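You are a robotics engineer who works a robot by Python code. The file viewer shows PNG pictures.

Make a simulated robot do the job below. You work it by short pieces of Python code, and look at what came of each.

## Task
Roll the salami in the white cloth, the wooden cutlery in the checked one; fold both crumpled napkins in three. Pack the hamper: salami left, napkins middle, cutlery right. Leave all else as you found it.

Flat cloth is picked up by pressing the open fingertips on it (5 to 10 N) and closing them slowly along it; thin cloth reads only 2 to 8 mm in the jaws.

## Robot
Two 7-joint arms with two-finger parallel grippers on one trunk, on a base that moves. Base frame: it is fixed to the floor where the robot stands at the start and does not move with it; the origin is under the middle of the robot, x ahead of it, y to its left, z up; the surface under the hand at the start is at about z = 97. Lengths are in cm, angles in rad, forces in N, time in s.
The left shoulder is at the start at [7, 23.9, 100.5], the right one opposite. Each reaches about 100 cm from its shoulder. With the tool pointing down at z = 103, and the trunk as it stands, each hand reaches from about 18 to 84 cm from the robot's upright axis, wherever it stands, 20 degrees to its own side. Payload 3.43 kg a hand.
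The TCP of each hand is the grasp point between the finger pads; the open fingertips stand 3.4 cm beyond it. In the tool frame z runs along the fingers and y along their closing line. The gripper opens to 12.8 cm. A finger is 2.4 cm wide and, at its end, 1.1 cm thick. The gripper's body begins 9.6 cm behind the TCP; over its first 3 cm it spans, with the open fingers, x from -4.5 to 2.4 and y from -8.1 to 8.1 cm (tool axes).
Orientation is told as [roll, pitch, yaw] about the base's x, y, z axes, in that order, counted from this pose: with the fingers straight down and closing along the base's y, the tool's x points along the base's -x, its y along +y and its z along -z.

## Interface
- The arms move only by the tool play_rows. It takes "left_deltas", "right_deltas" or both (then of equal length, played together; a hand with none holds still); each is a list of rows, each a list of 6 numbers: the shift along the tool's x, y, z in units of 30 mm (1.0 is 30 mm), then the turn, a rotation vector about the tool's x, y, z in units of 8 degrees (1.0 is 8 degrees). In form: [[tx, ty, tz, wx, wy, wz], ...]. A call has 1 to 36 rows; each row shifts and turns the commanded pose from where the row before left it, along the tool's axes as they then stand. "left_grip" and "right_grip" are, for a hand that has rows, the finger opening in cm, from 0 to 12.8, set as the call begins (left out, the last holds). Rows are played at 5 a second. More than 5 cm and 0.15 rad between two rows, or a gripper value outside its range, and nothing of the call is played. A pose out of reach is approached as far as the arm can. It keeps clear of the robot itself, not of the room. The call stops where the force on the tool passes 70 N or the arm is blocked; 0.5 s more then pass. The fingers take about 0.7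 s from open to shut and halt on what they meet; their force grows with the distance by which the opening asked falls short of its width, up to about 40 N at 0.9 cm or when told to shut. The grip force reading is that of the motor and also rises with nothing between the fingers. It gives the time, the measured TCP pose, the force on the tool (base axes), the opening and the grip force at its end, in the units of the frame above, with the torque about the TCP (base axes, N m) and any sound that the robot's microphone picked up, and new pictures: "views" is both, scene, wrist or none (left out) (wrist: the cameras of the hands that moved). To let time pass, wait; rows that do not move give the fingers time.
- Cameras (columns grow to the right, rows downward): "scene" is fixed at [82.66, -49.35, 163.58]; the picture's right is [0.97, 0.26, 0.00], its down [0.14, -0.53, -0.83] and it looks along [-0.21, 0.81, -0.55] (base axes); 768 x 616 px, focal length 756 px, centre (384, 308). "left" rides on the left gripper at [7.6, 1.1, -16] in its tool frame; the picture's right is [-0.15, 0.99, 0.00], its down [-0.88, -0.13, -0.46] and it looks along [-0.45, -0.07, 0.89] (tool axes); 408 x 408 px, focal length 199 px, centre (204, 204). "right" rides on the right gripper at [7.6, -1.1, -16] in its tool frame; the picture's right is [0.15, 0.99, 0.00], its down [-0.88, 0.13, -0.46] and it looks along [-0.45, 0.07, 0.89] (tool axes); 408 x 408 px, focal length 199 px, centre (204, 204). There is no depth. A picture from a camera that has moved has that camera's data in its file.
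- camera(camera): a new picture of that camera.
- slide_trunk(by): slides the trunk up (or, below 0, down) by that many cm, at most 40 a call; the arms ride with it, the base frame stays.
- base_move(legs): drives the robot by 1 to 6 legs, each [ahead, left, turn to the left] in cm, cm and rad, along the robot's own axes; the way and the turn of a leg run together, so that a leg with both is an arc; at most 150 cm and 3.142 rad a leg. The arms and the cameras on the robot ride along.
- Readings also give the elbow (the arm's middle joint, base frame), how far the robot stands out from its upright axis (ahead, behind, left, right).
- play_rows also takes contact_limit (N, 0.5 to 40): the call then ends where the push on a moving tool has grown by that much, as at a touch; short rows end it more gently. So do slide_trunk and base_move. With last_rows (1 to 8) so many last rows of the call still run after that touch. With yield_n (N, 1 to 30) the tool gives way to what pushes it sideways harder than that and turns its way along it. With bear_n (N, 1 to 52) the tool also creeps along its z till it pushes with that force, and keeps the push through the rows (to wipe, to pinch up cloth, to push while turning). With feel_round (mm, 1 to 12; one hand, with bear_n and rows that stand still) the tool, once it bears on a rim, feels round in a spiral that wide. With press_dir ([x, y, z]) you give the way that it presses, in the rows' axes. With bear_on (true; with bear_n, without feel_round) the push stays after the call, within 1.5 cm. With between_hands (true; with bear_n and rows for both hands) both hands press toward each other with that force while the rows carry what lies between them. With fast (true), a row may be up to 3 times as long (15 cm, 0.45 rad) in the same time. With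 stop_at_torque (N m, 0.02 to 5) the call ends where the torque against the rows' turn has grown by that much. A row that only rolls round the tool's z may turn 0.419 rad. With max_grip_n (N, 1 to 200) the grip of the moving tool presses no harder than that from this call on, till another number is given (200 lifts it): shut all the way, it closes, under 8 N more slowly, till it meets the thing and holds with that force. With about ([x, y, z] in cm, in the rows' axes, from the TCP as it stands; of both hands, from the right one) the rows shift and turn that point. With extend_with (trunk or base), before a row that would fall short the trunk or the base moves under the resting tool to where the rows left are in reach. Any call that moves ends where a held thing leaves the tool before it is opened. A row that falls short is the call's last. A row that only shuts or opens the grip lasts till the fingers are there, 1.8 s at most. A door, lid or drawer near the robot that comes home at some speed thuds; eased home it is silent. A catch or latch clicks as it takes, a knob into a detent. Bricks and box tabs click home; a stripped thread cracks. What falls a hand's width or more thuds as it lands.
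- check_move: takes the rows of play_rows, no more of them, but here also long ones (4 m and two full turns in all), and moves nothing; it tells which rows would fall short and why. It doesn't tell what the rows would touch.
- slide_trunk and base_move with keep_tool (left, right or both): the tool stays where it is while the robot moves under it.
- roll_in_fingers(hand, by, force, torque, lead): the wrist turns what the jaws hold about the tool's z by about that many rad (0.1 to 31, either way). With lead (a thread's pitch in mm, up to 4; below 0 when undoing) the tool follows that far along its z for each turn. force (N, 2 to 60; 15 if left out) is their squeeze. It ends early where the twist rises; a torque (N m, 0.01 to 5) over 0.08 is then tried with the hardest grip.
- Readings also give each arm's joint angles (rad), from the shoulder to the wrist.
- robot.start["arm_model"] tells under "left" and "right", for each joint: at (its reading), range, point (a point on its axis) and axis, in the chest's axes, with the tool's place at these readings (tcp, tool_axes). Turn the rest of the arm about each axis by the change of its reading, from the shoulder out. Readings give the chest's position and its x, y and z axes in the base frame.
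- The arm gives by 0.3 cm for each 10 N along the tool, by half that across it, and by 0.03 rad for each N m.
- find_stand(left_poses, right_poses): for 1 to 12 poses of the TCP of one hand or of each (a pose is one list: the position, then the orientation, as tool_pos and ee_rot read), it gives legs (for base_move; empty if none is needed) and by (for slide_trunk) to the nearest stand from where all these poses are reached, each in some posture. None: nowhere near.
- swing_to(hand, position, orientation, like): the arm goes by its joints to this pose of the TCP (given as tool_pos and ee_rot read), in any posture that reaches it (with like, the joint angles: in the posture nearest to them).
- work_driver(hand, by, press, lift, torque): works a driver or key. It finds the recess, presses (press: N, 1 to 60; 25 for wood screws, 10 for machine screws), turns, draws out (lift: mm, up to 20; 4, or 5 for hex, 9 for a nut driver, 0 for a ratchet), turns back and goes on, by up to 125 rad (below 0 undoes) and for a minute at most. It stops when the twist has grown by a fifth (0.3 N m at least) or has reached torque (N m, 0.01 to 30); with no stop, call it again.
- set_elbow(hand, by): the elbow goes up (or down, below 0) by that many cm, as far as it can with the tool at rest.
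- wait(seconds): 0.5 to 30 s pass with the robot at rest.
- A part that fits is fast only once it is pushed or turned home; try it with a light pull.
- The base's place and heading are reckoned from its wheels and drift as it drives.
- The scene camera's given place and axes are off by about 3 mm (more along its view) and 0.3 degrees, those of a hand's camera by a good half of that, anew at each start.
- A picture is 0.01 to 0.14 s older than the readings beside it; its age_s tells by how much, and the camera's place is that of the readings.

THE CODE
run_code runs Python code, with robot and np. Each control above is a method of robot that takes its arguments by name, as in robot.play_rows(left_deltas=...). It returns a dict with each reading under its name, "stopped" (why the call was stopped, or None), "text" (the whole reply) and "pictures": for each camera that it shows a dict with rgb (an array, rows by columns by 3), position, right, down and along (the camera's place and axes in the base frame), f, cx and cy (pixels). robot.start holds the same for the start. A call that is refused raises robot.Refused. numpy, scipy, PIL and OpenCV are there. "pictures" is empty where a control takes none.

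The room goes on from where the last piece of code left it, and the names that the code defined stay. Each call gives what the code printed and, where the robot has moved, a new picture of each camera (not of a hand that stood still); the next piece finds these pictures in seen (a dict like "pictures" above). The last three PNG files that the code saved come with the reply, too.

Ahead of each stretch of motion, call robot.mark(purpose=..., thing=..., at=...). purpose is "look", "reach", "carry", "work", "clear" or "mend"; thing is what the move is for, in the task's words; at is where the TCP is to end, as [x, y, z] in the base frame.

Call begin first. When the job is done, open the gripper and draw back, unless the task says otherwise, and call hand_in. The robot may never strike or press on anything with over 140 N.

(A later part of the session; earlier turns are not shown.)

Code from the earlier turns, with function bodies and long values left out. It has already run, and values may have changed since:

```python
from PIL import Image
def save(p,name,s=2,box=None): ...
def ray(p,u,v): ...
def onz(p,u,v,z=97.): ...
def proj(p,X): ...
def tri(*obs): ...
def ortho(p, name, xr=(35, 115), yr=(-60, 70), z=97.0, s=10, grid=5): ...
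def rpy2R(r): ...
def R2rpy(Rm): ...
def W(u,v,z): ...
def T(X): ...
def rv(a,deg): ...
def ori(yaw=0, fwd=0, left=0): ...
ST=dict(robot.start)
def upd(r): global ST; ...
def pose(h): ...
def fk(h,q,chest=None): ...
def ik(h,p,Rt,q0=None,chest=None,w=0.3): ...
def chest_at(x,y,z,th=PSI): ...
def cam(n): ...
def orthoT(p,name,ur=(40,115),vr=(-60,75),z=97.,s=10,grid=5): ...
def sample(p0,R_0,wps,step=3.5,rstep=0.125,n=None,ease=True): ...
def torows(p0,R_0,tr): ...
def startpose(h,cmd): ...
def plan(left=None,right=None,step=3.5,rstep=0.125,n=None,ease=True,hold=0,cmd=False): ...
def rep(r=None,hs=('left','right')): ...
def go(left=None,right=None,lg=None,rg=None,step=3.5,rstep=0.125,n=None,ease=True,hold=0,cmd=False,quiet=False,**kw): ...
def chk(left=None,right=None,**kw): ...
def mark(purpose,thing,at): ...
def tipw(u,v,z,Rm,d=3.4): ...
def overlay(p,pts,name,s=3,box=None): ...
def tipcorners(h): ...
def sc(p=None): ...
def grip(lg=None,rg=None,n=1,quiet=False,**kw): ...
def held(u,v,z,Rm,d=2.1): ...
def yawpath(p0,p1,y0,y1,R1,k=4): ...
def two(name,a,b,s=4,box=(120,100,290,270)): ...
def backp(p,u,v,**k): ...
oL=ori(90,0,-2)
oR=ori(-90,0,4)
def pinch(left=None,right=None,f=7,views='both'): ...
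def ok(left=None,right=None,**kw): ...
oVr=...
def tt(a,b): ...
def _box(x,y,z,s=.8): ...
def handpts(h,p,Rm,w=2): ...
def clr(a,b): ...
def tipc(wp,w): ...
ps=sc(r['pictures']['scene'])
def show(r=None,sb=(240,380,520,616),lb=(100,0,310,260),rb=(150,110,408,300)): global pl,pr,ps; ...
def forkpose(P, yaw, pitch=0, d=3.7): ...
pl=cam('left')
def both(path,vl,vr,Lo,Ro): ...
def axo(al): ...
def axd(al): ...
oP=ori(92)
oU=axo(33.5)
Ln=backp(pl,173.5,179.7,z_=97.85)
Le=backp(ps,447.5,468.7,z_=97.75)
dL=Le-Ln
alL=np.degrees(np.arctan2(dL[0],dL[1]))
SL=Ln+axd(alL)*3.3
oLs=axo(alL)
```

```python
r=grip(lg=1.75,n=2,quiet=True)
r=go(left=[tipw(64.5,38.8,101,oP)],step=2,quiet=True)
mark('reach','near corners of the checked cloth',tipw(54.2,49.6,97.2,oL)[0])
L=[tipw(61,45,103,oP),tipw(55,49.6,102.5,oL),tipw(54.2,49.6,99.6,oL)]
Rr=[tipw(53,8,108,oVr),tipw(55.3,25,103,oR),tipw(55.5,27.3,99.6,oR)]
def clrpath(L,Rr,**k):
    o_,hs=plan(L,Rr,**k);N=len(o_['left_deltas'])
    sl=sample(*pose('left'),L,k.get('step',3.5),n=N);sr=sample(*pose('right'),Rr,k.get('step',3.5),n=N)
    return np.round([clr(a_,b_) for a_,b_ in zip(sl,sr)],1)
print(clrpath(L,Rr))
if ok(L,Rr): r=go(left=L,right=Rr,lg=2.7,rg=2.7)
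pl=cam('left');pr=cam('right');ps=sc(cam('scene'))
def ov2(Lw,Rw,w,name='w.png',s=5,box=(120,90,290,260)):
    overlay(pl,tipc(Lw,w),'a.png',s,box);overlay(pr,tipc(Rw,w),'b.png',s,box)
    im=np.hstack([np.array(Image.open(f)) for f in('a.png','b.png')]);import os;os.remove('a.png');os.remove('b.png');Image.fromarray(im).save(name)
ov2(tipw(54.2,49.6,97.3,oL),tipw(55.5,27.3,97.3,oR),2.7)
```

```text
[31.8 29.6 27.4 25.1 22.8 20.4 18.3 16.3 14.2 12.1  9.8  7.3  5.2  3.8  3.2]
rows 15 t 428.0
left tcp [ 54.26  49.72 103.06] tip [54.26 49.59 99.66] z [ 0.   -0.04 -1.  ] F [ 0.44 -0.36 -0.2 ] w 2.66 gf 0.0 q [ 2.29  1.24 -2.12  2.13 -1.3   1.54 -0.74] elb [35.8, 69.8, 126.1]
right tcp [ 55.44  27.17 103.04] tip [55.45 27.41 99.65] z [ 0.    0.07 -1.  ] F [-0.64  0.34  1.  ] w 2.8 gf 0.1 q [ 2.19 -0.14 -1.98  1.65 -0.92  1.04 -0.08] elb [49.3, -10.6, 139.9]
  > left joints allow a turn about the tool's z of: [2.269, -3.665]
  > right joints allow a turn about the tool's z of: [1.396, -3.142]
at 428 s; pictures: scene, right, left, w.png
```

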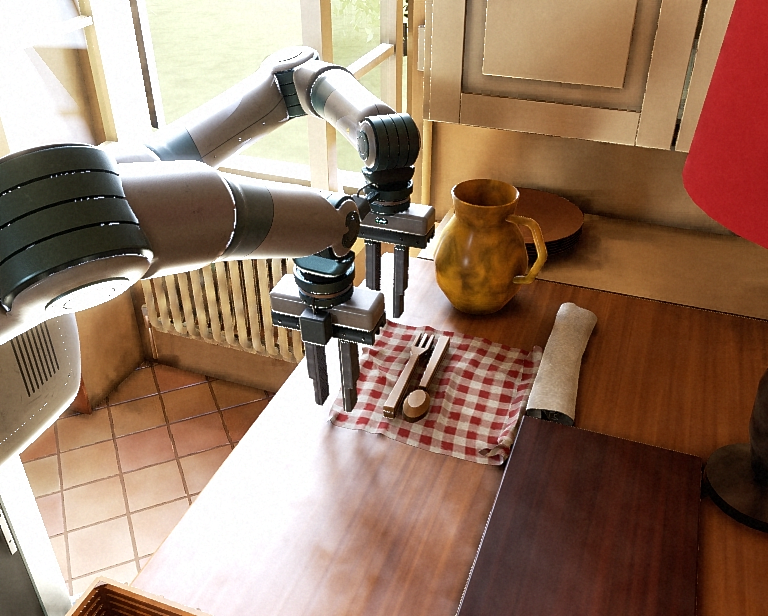

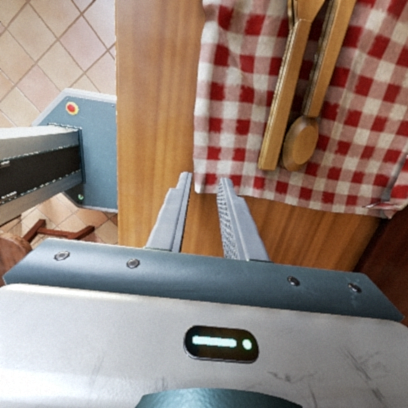

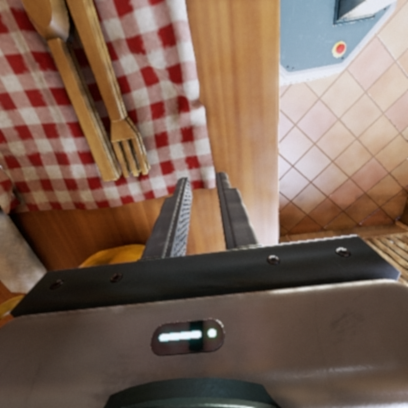

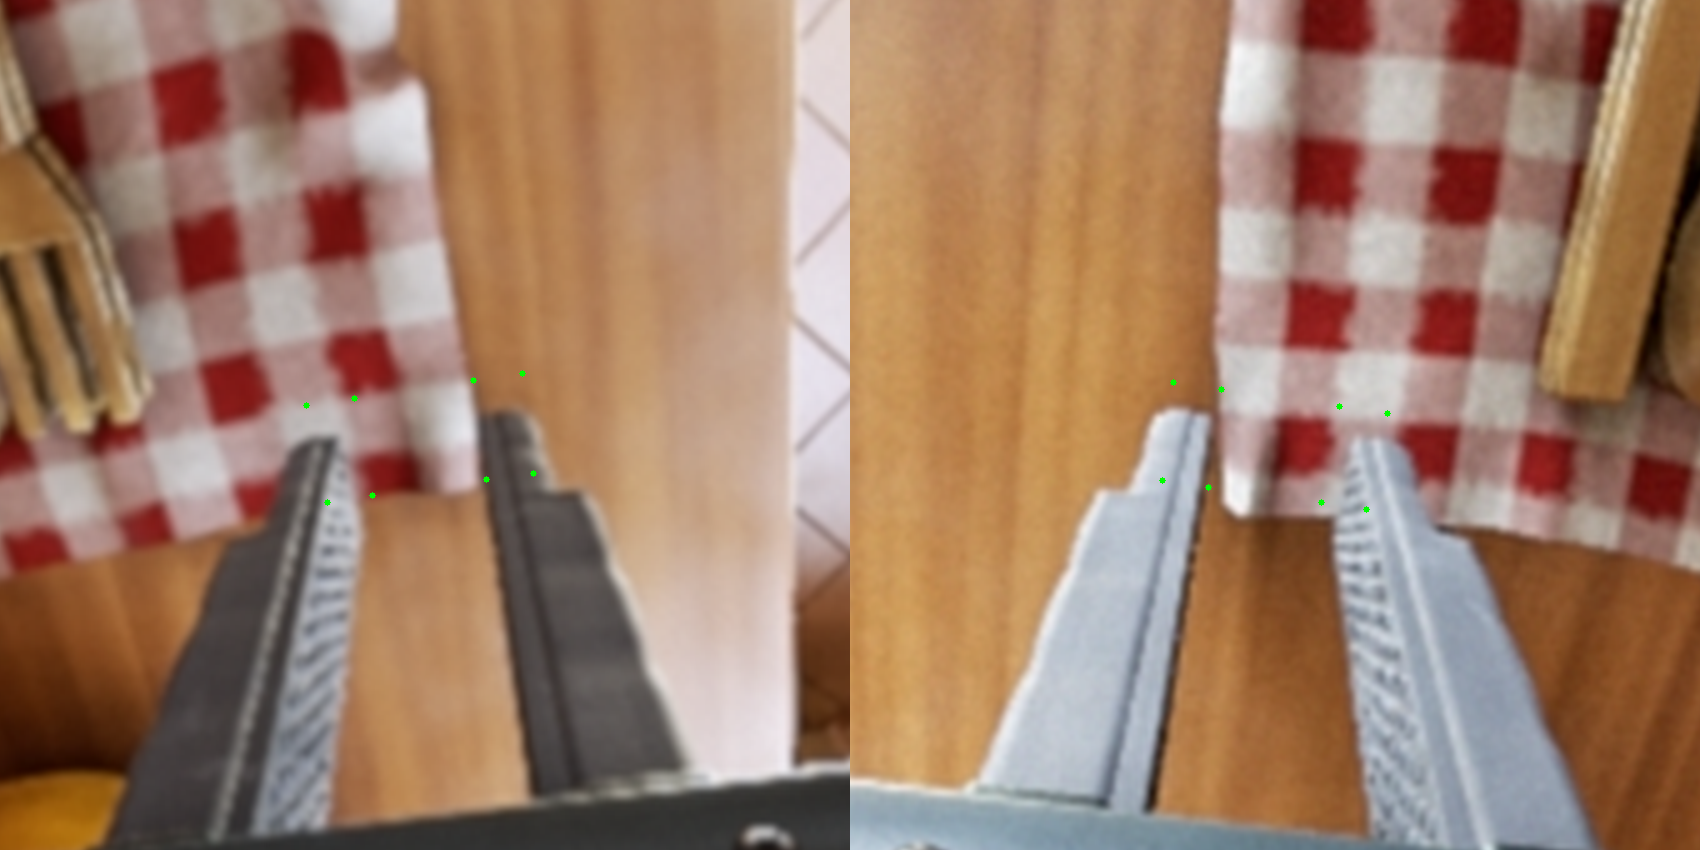

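```python
r=pinch([tipw(54.15,49.45,97.45,oL)],[tipw(55.4,27.2,97.45,oR)])
pl=cam('left');pr=cam('right');ps=sc(cam('scene'))
two('w.png',pl,pr,4,(90,60,320,260))
```

```text
left tcp [ 54.18  49.5  100.54] tip [54.19 49.41 97.14] z [ 0.   -0.03 -1.  ] F [-1.62  0.14  7.5 ] w 2.66 gf 0.0 q [ 2.23  1.24 -2.13  2.15 -1.35  1.5  -0.73] elb [36.3, 69.7, 125.3]
right tcp [ 55.42  26.87 100.59] tip [55.43 27.1  97.2 ] z [ 0.    0.07 -1.  ] F [-0.64  0.34  6.2 ] w 2.69 gf 0.0 q [ 2.16 -0.15 -2.01  1.67 -0.95  1.   -0.05] elb [50.0, -10.3, 138.8]
left tcp [ 54.17  49.47 100.55] tip [54.18 49.37 97.15] z [ 0.   -0.03 -1.  ] F [-0.57 -2.37  7.3 ] w 0.2 gf 24.9 q [ 2.23  1.24 -2.13  2.15 -1.35  1.5  -0.73] elb [36.3, 69.7, 125.2]
right tcp [ 55.47  26.84 100.59] tip [55.47 27.07 97.2 ] z [ 0.    0.07 -1.  ] F [-1.08  0.8   6.7 ] w 0.19 gf 25.0 q [ 2.16 -0.15 -2.01  1.66 -0.95  1.   -0.05] elb [50.1, -10.3, 138.7]
  > left_mean force: [-0.58, -1.81, 7.06]
  > right_mean force: [-0.28, 0.43, 7.08]
  > left joints allow a turn about the tool's z of: [2.269, -3.665]
  > right joints allow a turn about the tool's z of: [1.396, -3.142]
at 434 s; pictures: scene, right, left, w.png
```

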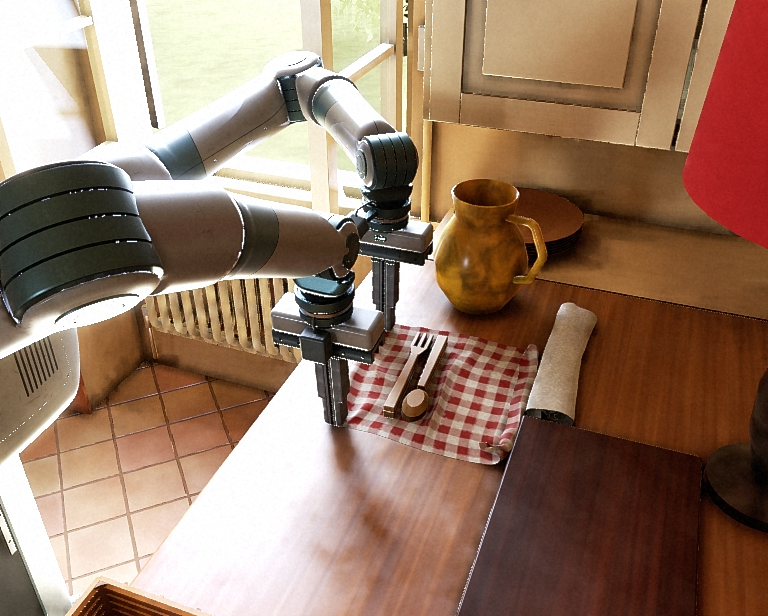

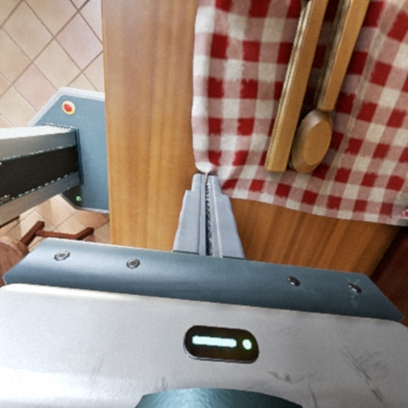

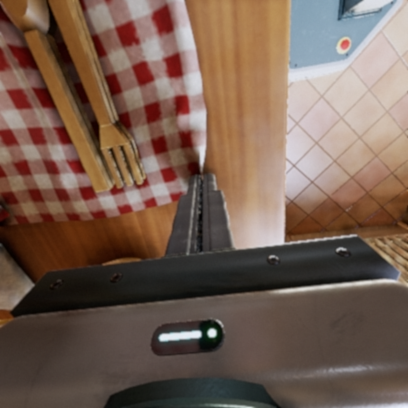

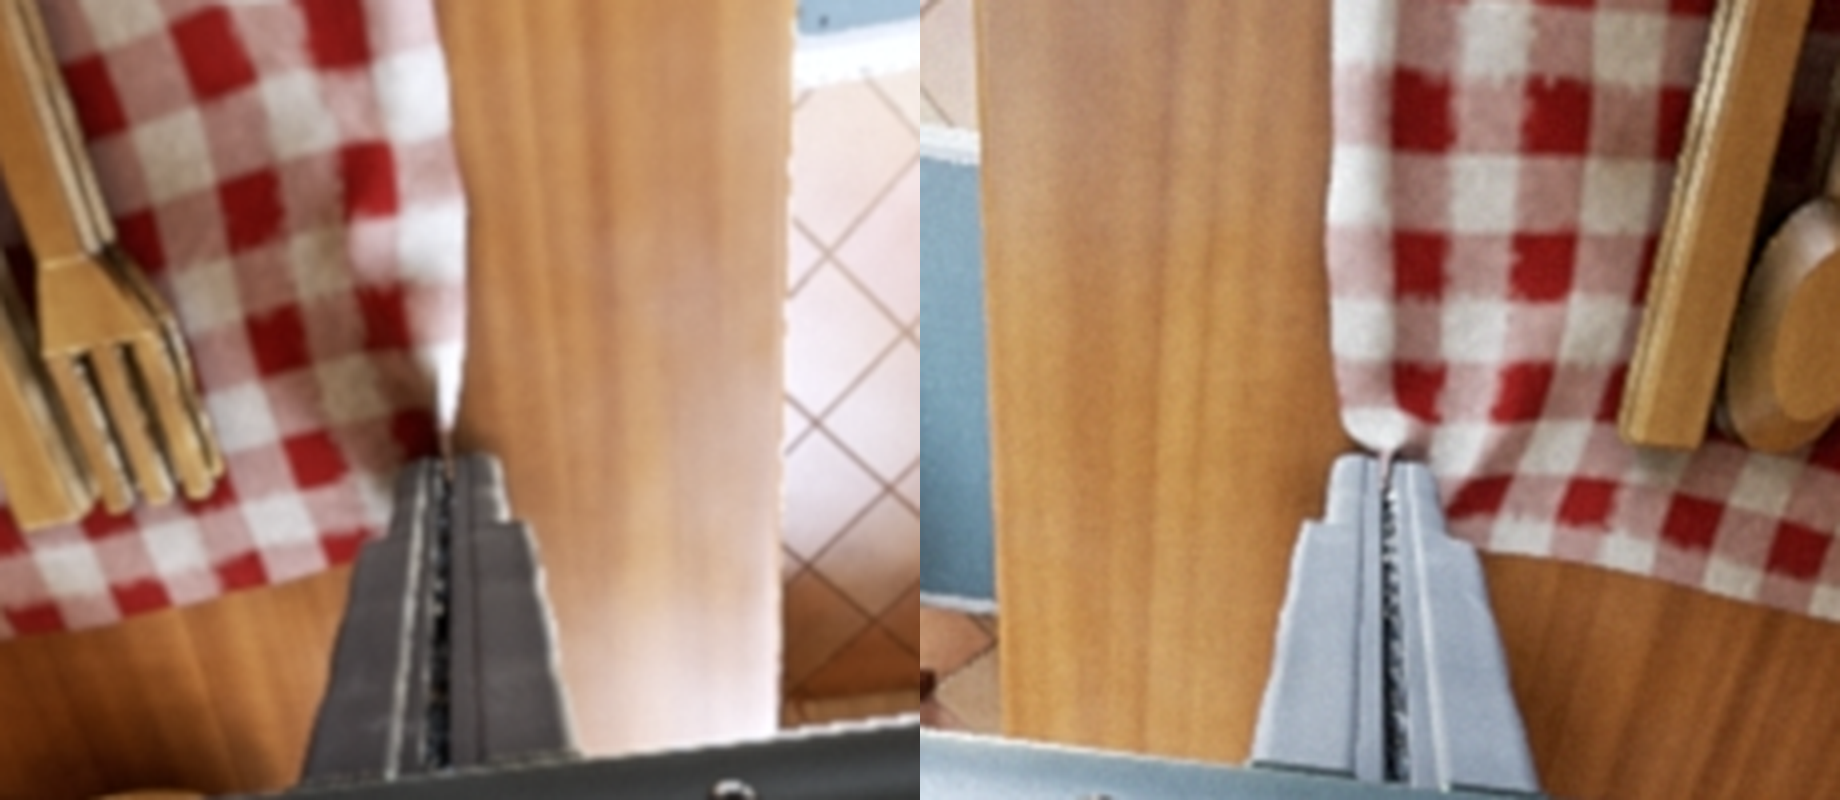

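```python
mark('work','checked cloth, first turn over the cutlery',W(60.5,38,103))
arc=[(4.3,97.6),(0.3,97.7),(0.3,99.8),(2.6,102.1),(5.8,102.4),(8.6,101.0),(9.8,99.9)]
ul,ur=49.9,50.9
L=[tipw(ul+d,49.45,z,oL) for d,z in arc];Rr=[tipw(ur+d,27.0,z,oR) for d,z in arc]
if ok(L,Rr): r=go(left=L,right=Rr,step=1.4)
pl=cam('left');pr=cam('right');ps=sc(cam('scene'))
two('w.png',pl,pr,3,(20,0,390,260));save(ps,'s.png',5,(310,290,550,490))
```

```text
rows 15 t 437.5
left tcp [ 59.69  49.62 102.95] tip [59.69 49.49 99.55] z [-0.   -0.04 -1.  ] F [ 0.  -1.   0.3] w 0.19 gf 24.4 q [ 2.19  1.15 -2.08  1.97 -1.29  1.51 -0.81] elb [39.6, 67.5, 127.2]
right tcp [ 60.72  26.77 103.07] tip [60.71 27.   99.68] z [-0.    0.07 -1.  ] F [-0.4  -0.04  1.  ] w 0.19 gf 24.3 q [ 2.12 -0.13 -1.99  1.5  -0.93  1.13 -0.19] elb [50.9, -11.3, 137.5]
  > left joints allow a turn about the tool's z of: [2.094, -3.84]
  > right joints allow a turn about the tool's z of: [1.92, -2.967]
at 438 s; pictures: scene, right, left, s.png
```

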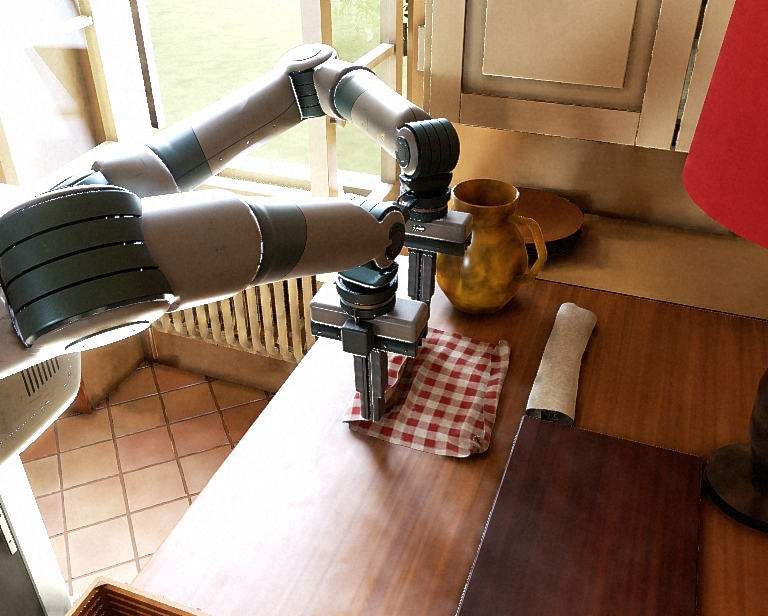

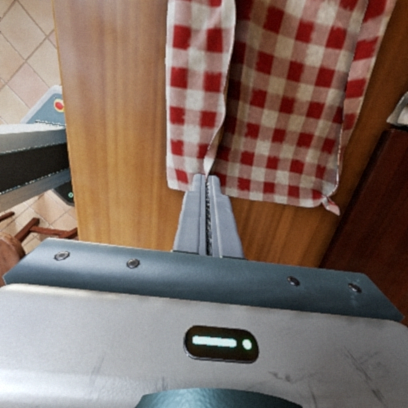

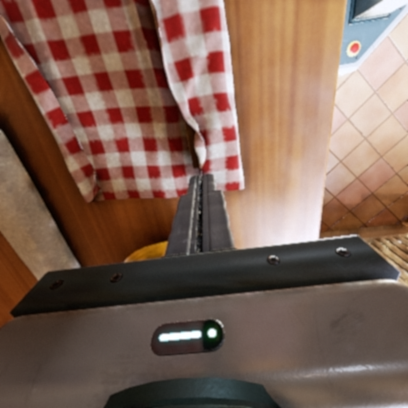

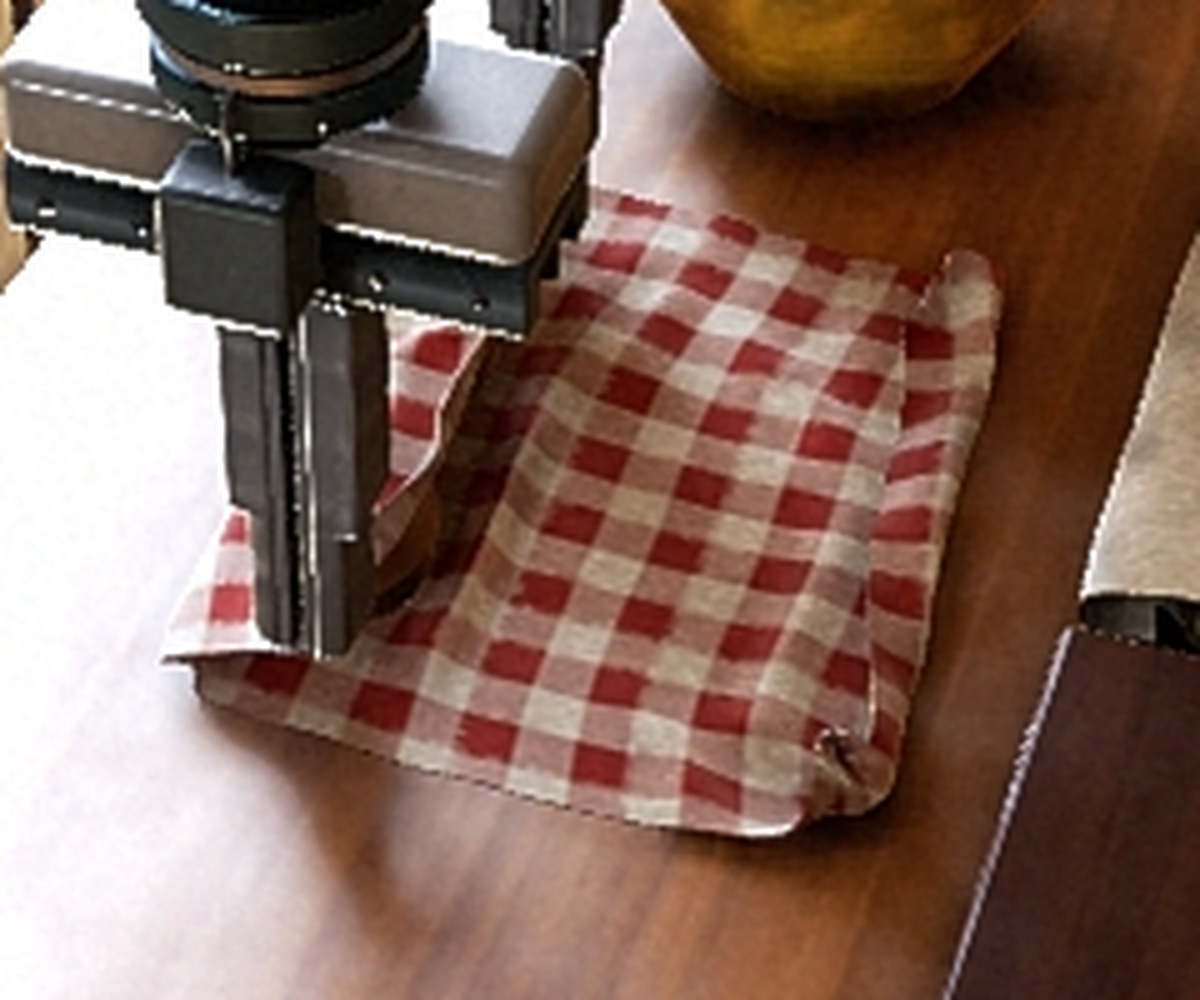

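```python
orthoT(pl,'l.png',(52,82),(20,56),97.8,26,2)
orthoT(pr,'r.png',(52,82),(20,56),97.8,26,2)
r=grip(lg=1.3,rg=1.3,n=2,quiet=True)
mark('reach','far corners of the checked cloth',W(74,38,101))
oL2=ori(90,5,-2);oR2=ori(-90,5,4)
L=[tipw(62,49.6,99.3,oL)+(1.5,),tipw(66,49.5,102,oL),tipw(73.6,49.5,101.2,oL2)]
Rr=[tipw(63,26.9,99.2,oR)+(1.5,),tipw(67,27,102,oR),tipw(74.2,27.2,101.2,oR2)]
if ok(L,Rr): r=go(left=L,right=Rr,step=2.5)
pl=cam('left');pr=cam('right');ps=sc(cam('scene'))
two('w.png',pl,pr,5,(110,70,300,260))
```

```text
rows 8 t 440.5
left tcp [ 73.32  49.66 104.52] tip [ 73.59  49.53 101.13] z [ 0.08 -0.04 -1.  ] F [-0.46 -1.45  0.6 ] w 1.3 gf 0.1 q [ 2.08  0.92 -2.05  1.56 -1.28  1.43 -1.01] elb [47.0, 61.1, 129.3]
right tcp [ 73.91  27.04 104.54] tip [ 74.17  27.28 101.16] z [ 0.08  0.07 -0.99] F [-0.88  0.72  1.2 ] w 1.3 gf 0.0 q [ 2.01 -0.2  -2.02  1.03 -0.96  1.28 -0.5 ] elb [52.7, -8.3, 132.8]
  > left joints allow a turn about the tool's z of: [1.92, -4.014]
  > right joints allow a turn about the tool's z of: [2.618, -2.618]
at 441 s; pictures: scene, right, left, l.png, r.png, w.png
```

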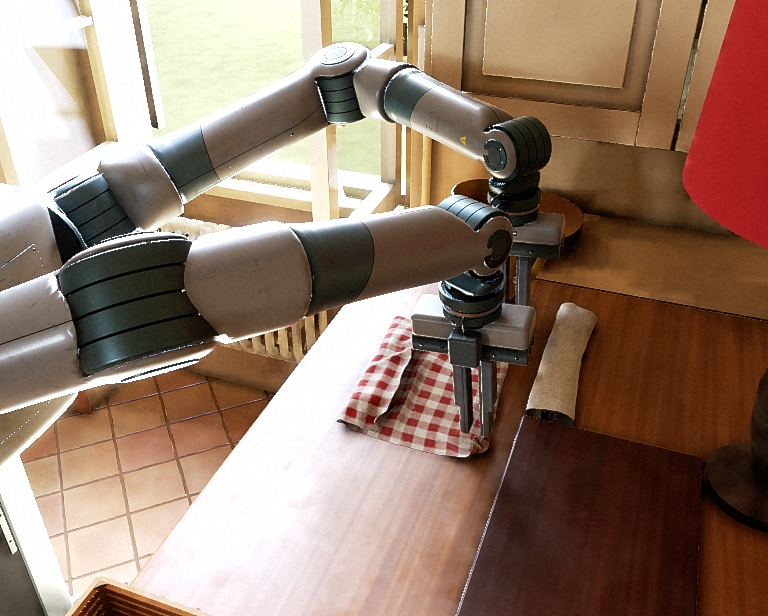

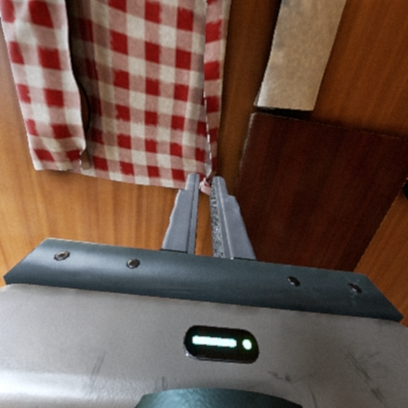

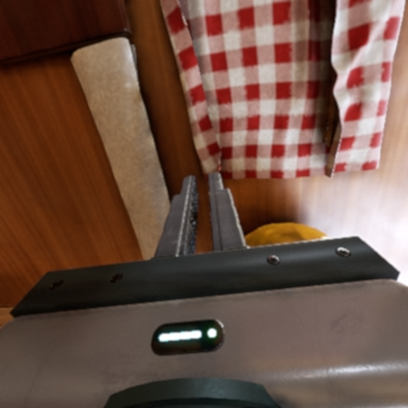

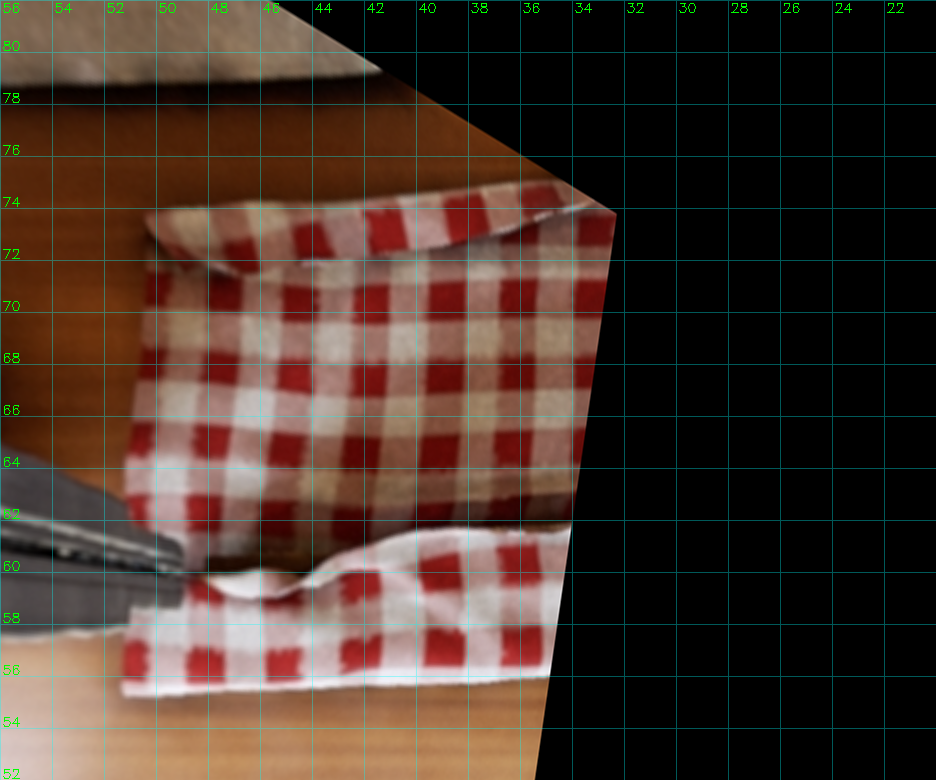

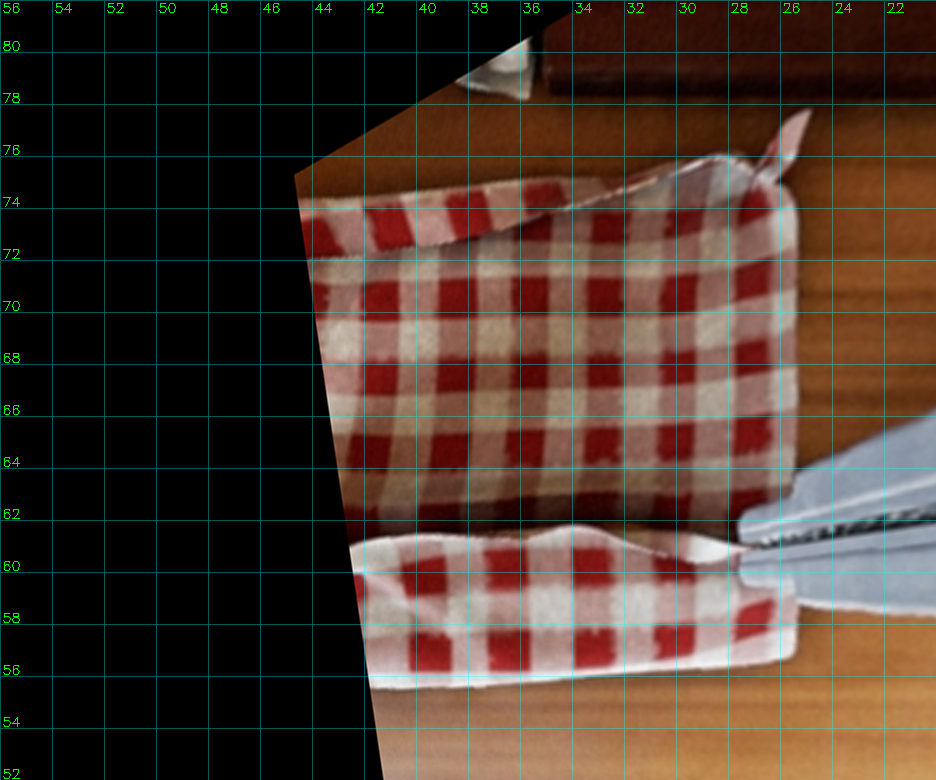

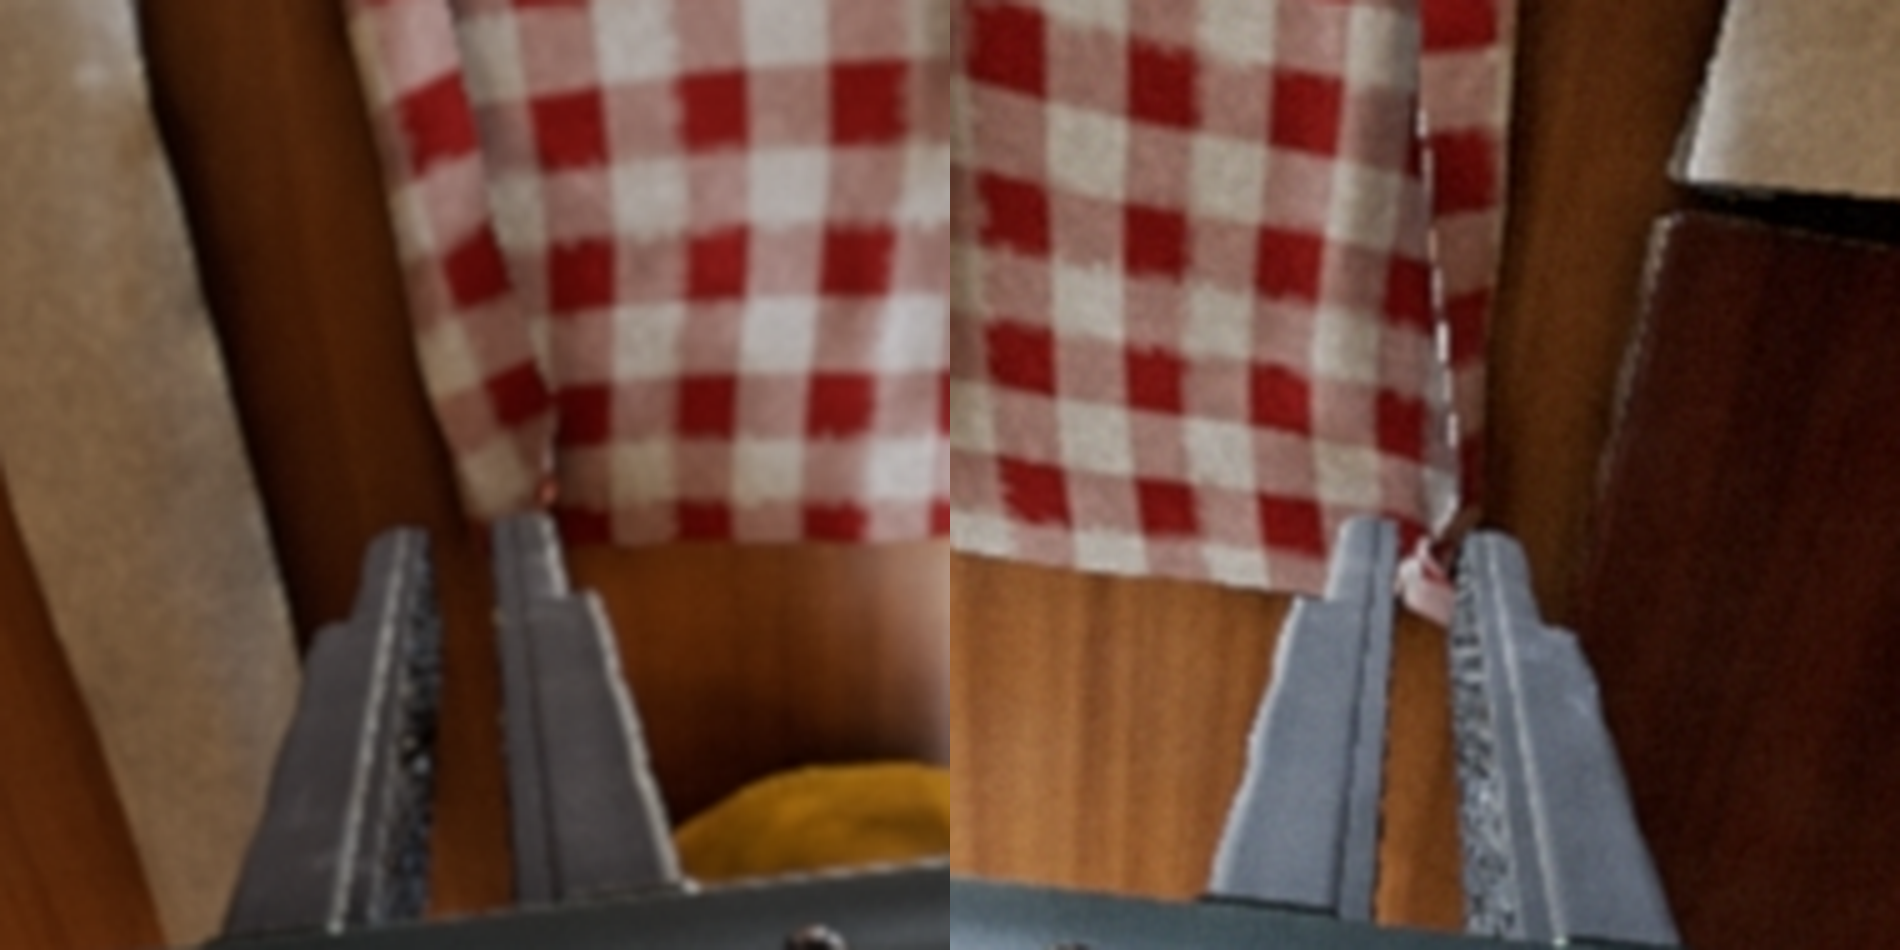

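```python
oL2=ori(90,0,-2);oR2=ori(-90,0,6)
L=[tipw(72.9,49.2,100.6,oL2),tipw(72.9,49.2,97.5,oL2)];Rr=[tipw(74.4,26.9,100.6,oR2),tipw(74.4,26.9,97.55,oR2)]
print(clr(L[-1],Rr[-1]))
if ok(L,Rr):
    r=go(left=L,right=Rr,lg=3.2,rg=2.7,step=1.0,quiet=True)
    pl=cam('left');pr=cam('right');two('w0.png',pl,pr,5,(110,70,300,260))
    r=upd(robot.play_rows(left_deltas=[[0.]*6]*4,right_deltas=[[0.]*6]*4,bear_n=7))
    r=grip(lg=0,rg=0,n=6,max_grip_n=25,bear_n=7)
pl=cam('left');pr=cam('right');ps=sc(cam('scene'))
two('w.png',pl,pr,5,(110,70,300,260))
```

```text
3.826867113307254
left tcp [ 72.87  49.2  100.56] tip [72.88 49.09 97.16] z [ 0.   -0.03 -1.  ] F [-1.08 -1.21  7.7 ] w 0.24 gf 26.7 q [ 2.03  0.89 -2.09  1.53 -1.26  1.41 -1.02] elb [48.5, 60.1, 128.0]
right tcp [ 74.41  26.6  100.64] tip [74.43 26.97 97.26] z [ 0.01  0.11 -0.99] F [-1.1   0.99  7.  ] w 0.68 gf 30.0 q [ 1.92 -0.19 -2.01  0.99 -0.95  1.27 -0.53] elb [54.1, -9.0, 129.4]
  > left_mean force: [-1.09, -1.22, 6.85]
  > right_mean force: [-1.24, 1.08, 7.02]
  > left joints allow a turn about the tool's z of: [1.92, -4.014]
  > right joints allow a turn about the tool's z of: [3.142, -2.443]
at 446 s; pictures: scene, right, left, w0.png, w.png
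```

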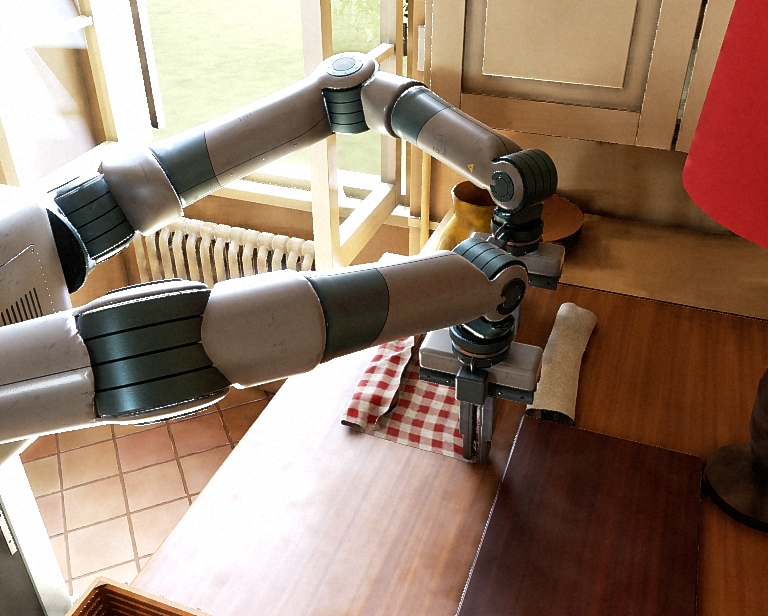

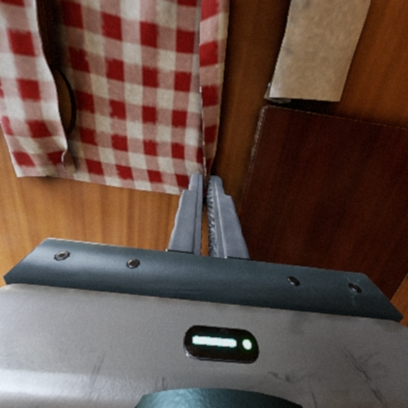

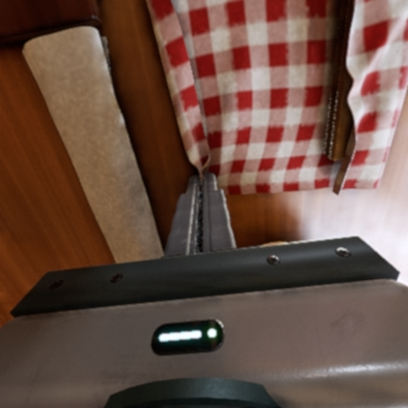

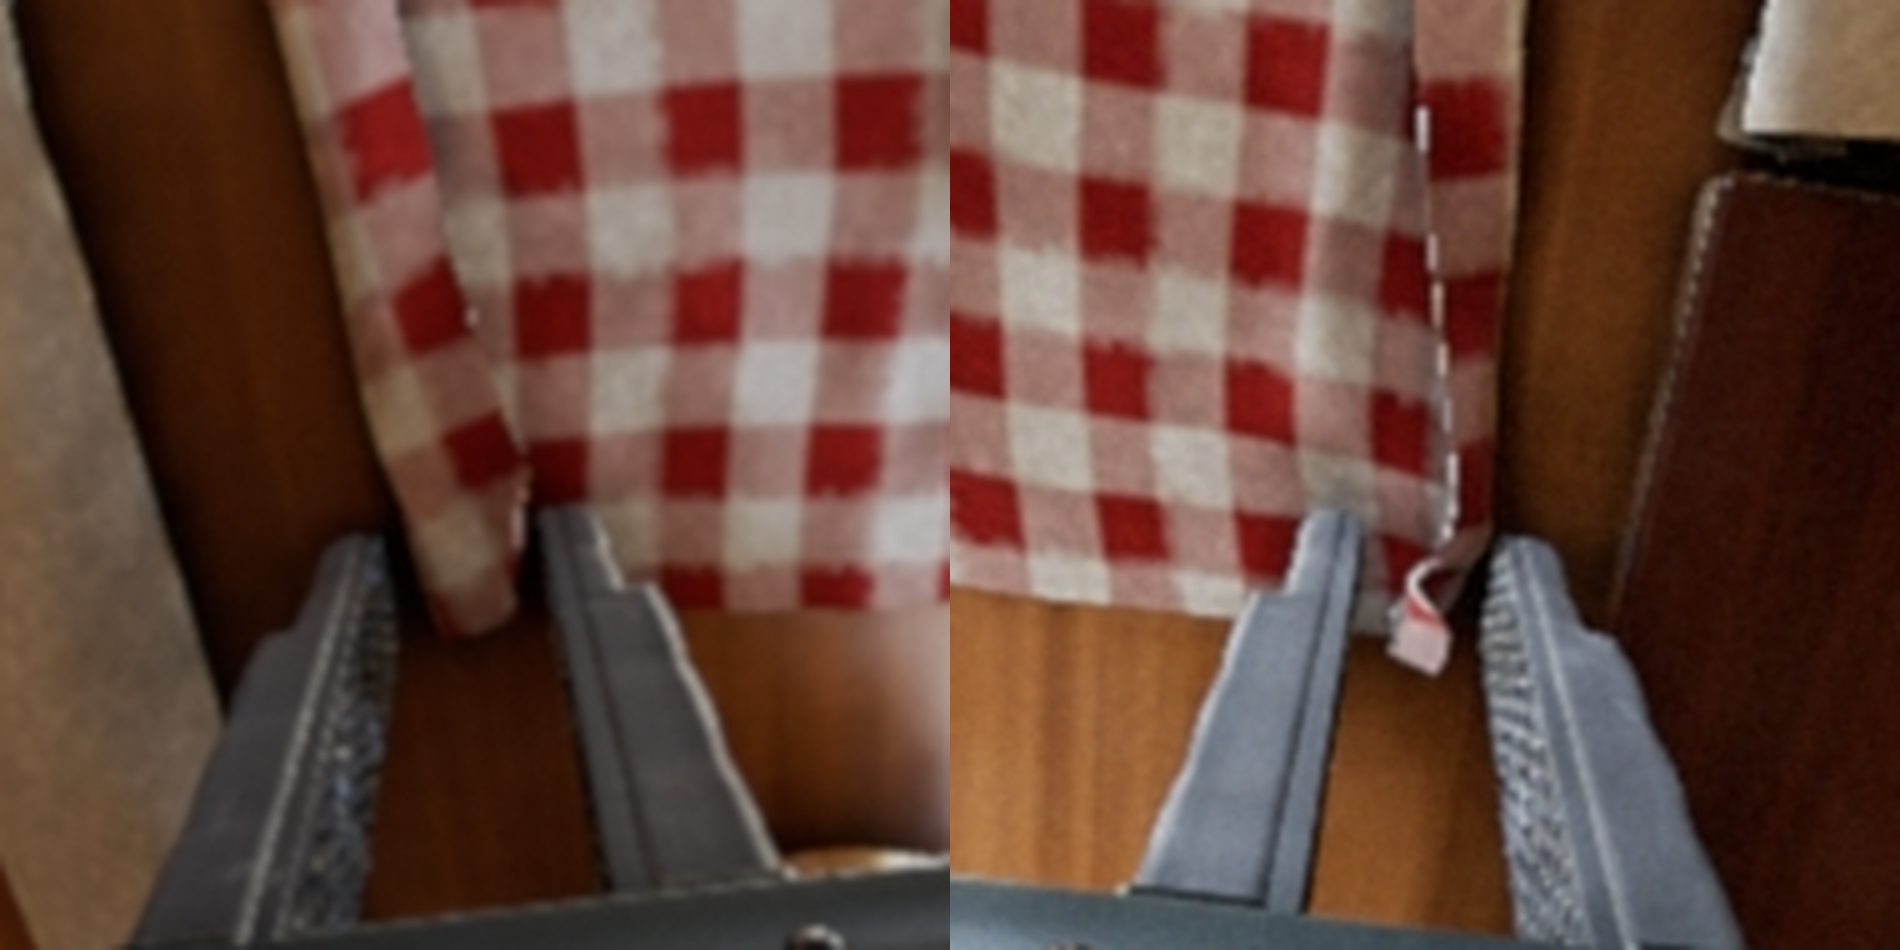

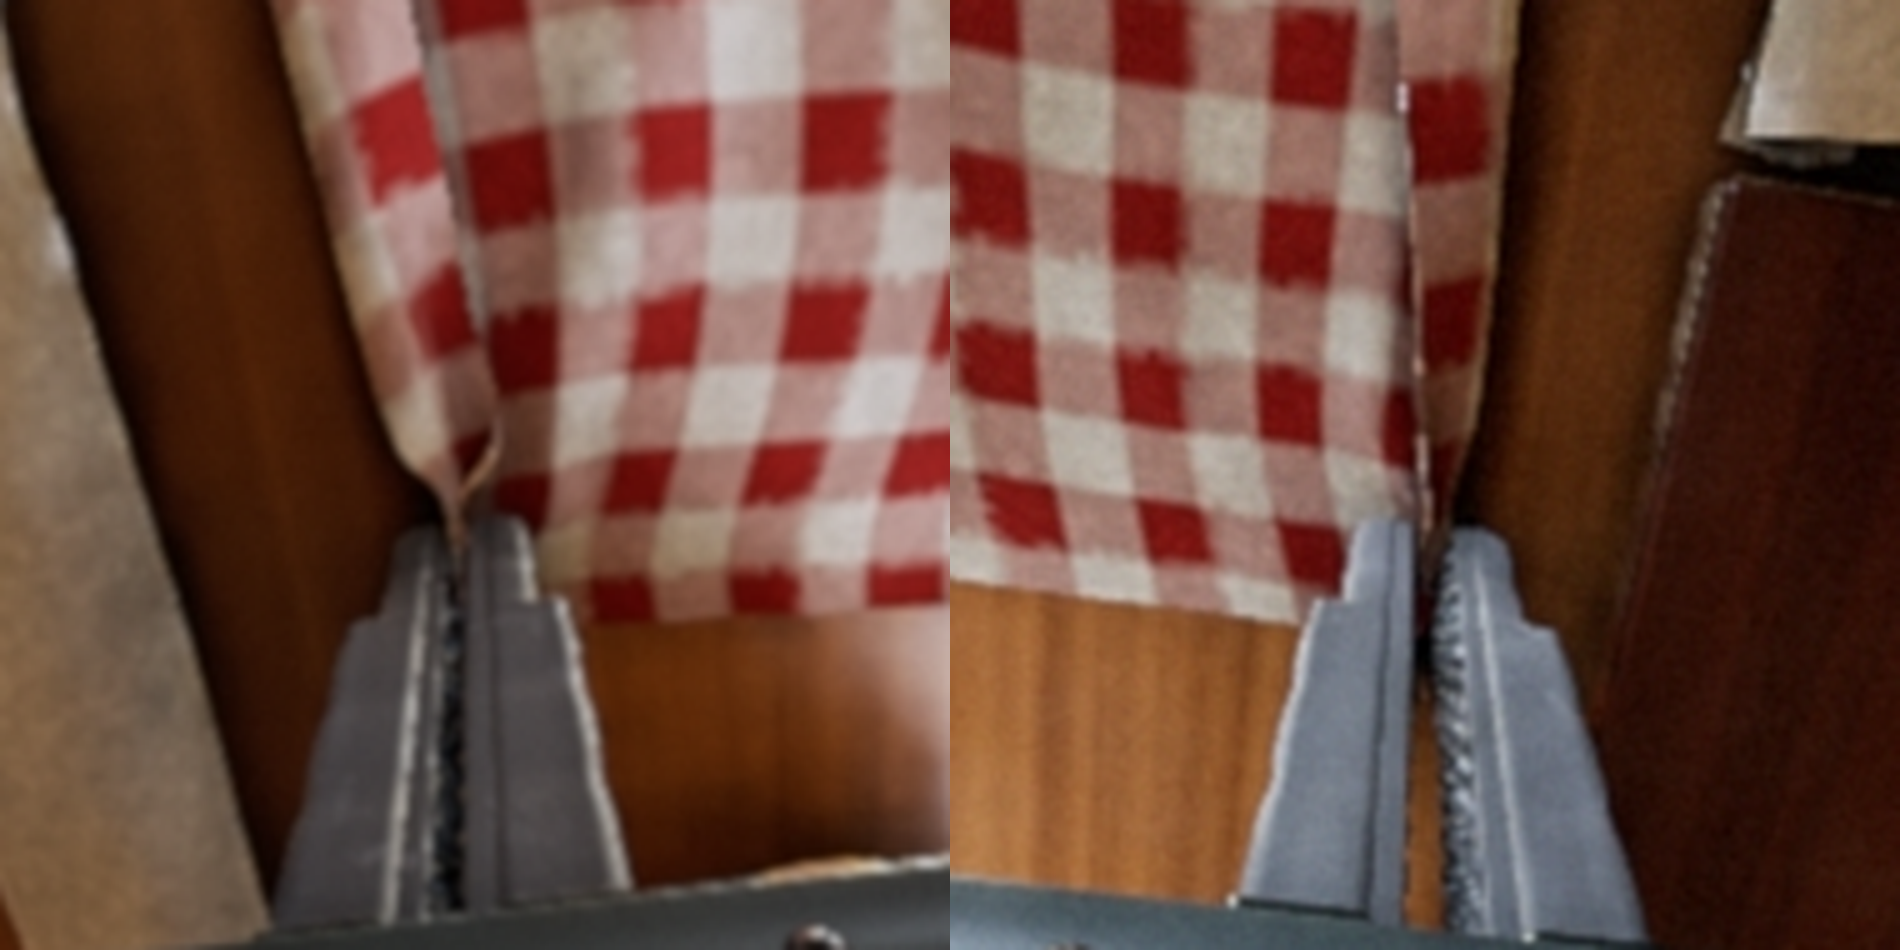

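```python
print(backp(pl,328,155,z_=98),backp(pr,76,110,z_=98))
mark('work','checked cloth, second turn over the cutlery',W(53.5,38,101.5))
arc=[(72.6,100.3),(70.0,104.6),(65.5,107.3),(60.5,107.3),(56.5,104.8),(54.0,101.3),(52.8,98.4)]
L=[tipw(u,49.2,z,oL) for u,z in arc];Rr=[tipw(u+1.2,26.9,z,oR) for u,z in arc]
if ok(L,Rr): r=go(left=L,right=Rr,step=1.8)
pl=cam('left');pr=cam('right');ps=sc(cam('scene'))
two('w.png',pl,pr,4,(70,0,340,260));save(ps,'s.png',5,(290,290,530,490))
```

```text
[60.97 47.53 98.  ] [62.3  32.35 98.  ]
rows 19 t 450.6
left tcp [ 52.82  49.36 101.36] tip [52.83 49.25 97.96] z [ 0.   -0.03 -1.  ] F [-0.41 -1.95  0.5 ] w 0.24 gf 27.3 q [ 2.25  1.27 -2.11  2.19 -1.33  1.53 -0.7 ] elb [35.3, 70.3, 124.9]
right tcp [ 54.01  26.57 101.57] tip [54.   26.81 98.18] z [-0.    0.07 -1.  ] F [-0.48  0.76  0.6 ] w 0.66 gf 28.9 q [ 2.18 -0.13 -1.98  1.71 -0.96  1.01 -0.02] elb [49.7, -10.9, 139.5]
  > left joints allow a turn about the tool's z of: [2.269, -3.665]
  > right joints allow a turn about the tool's z of: [1.571, -3.142]
at 451 s; pictures: scene, right, left, s.png
```

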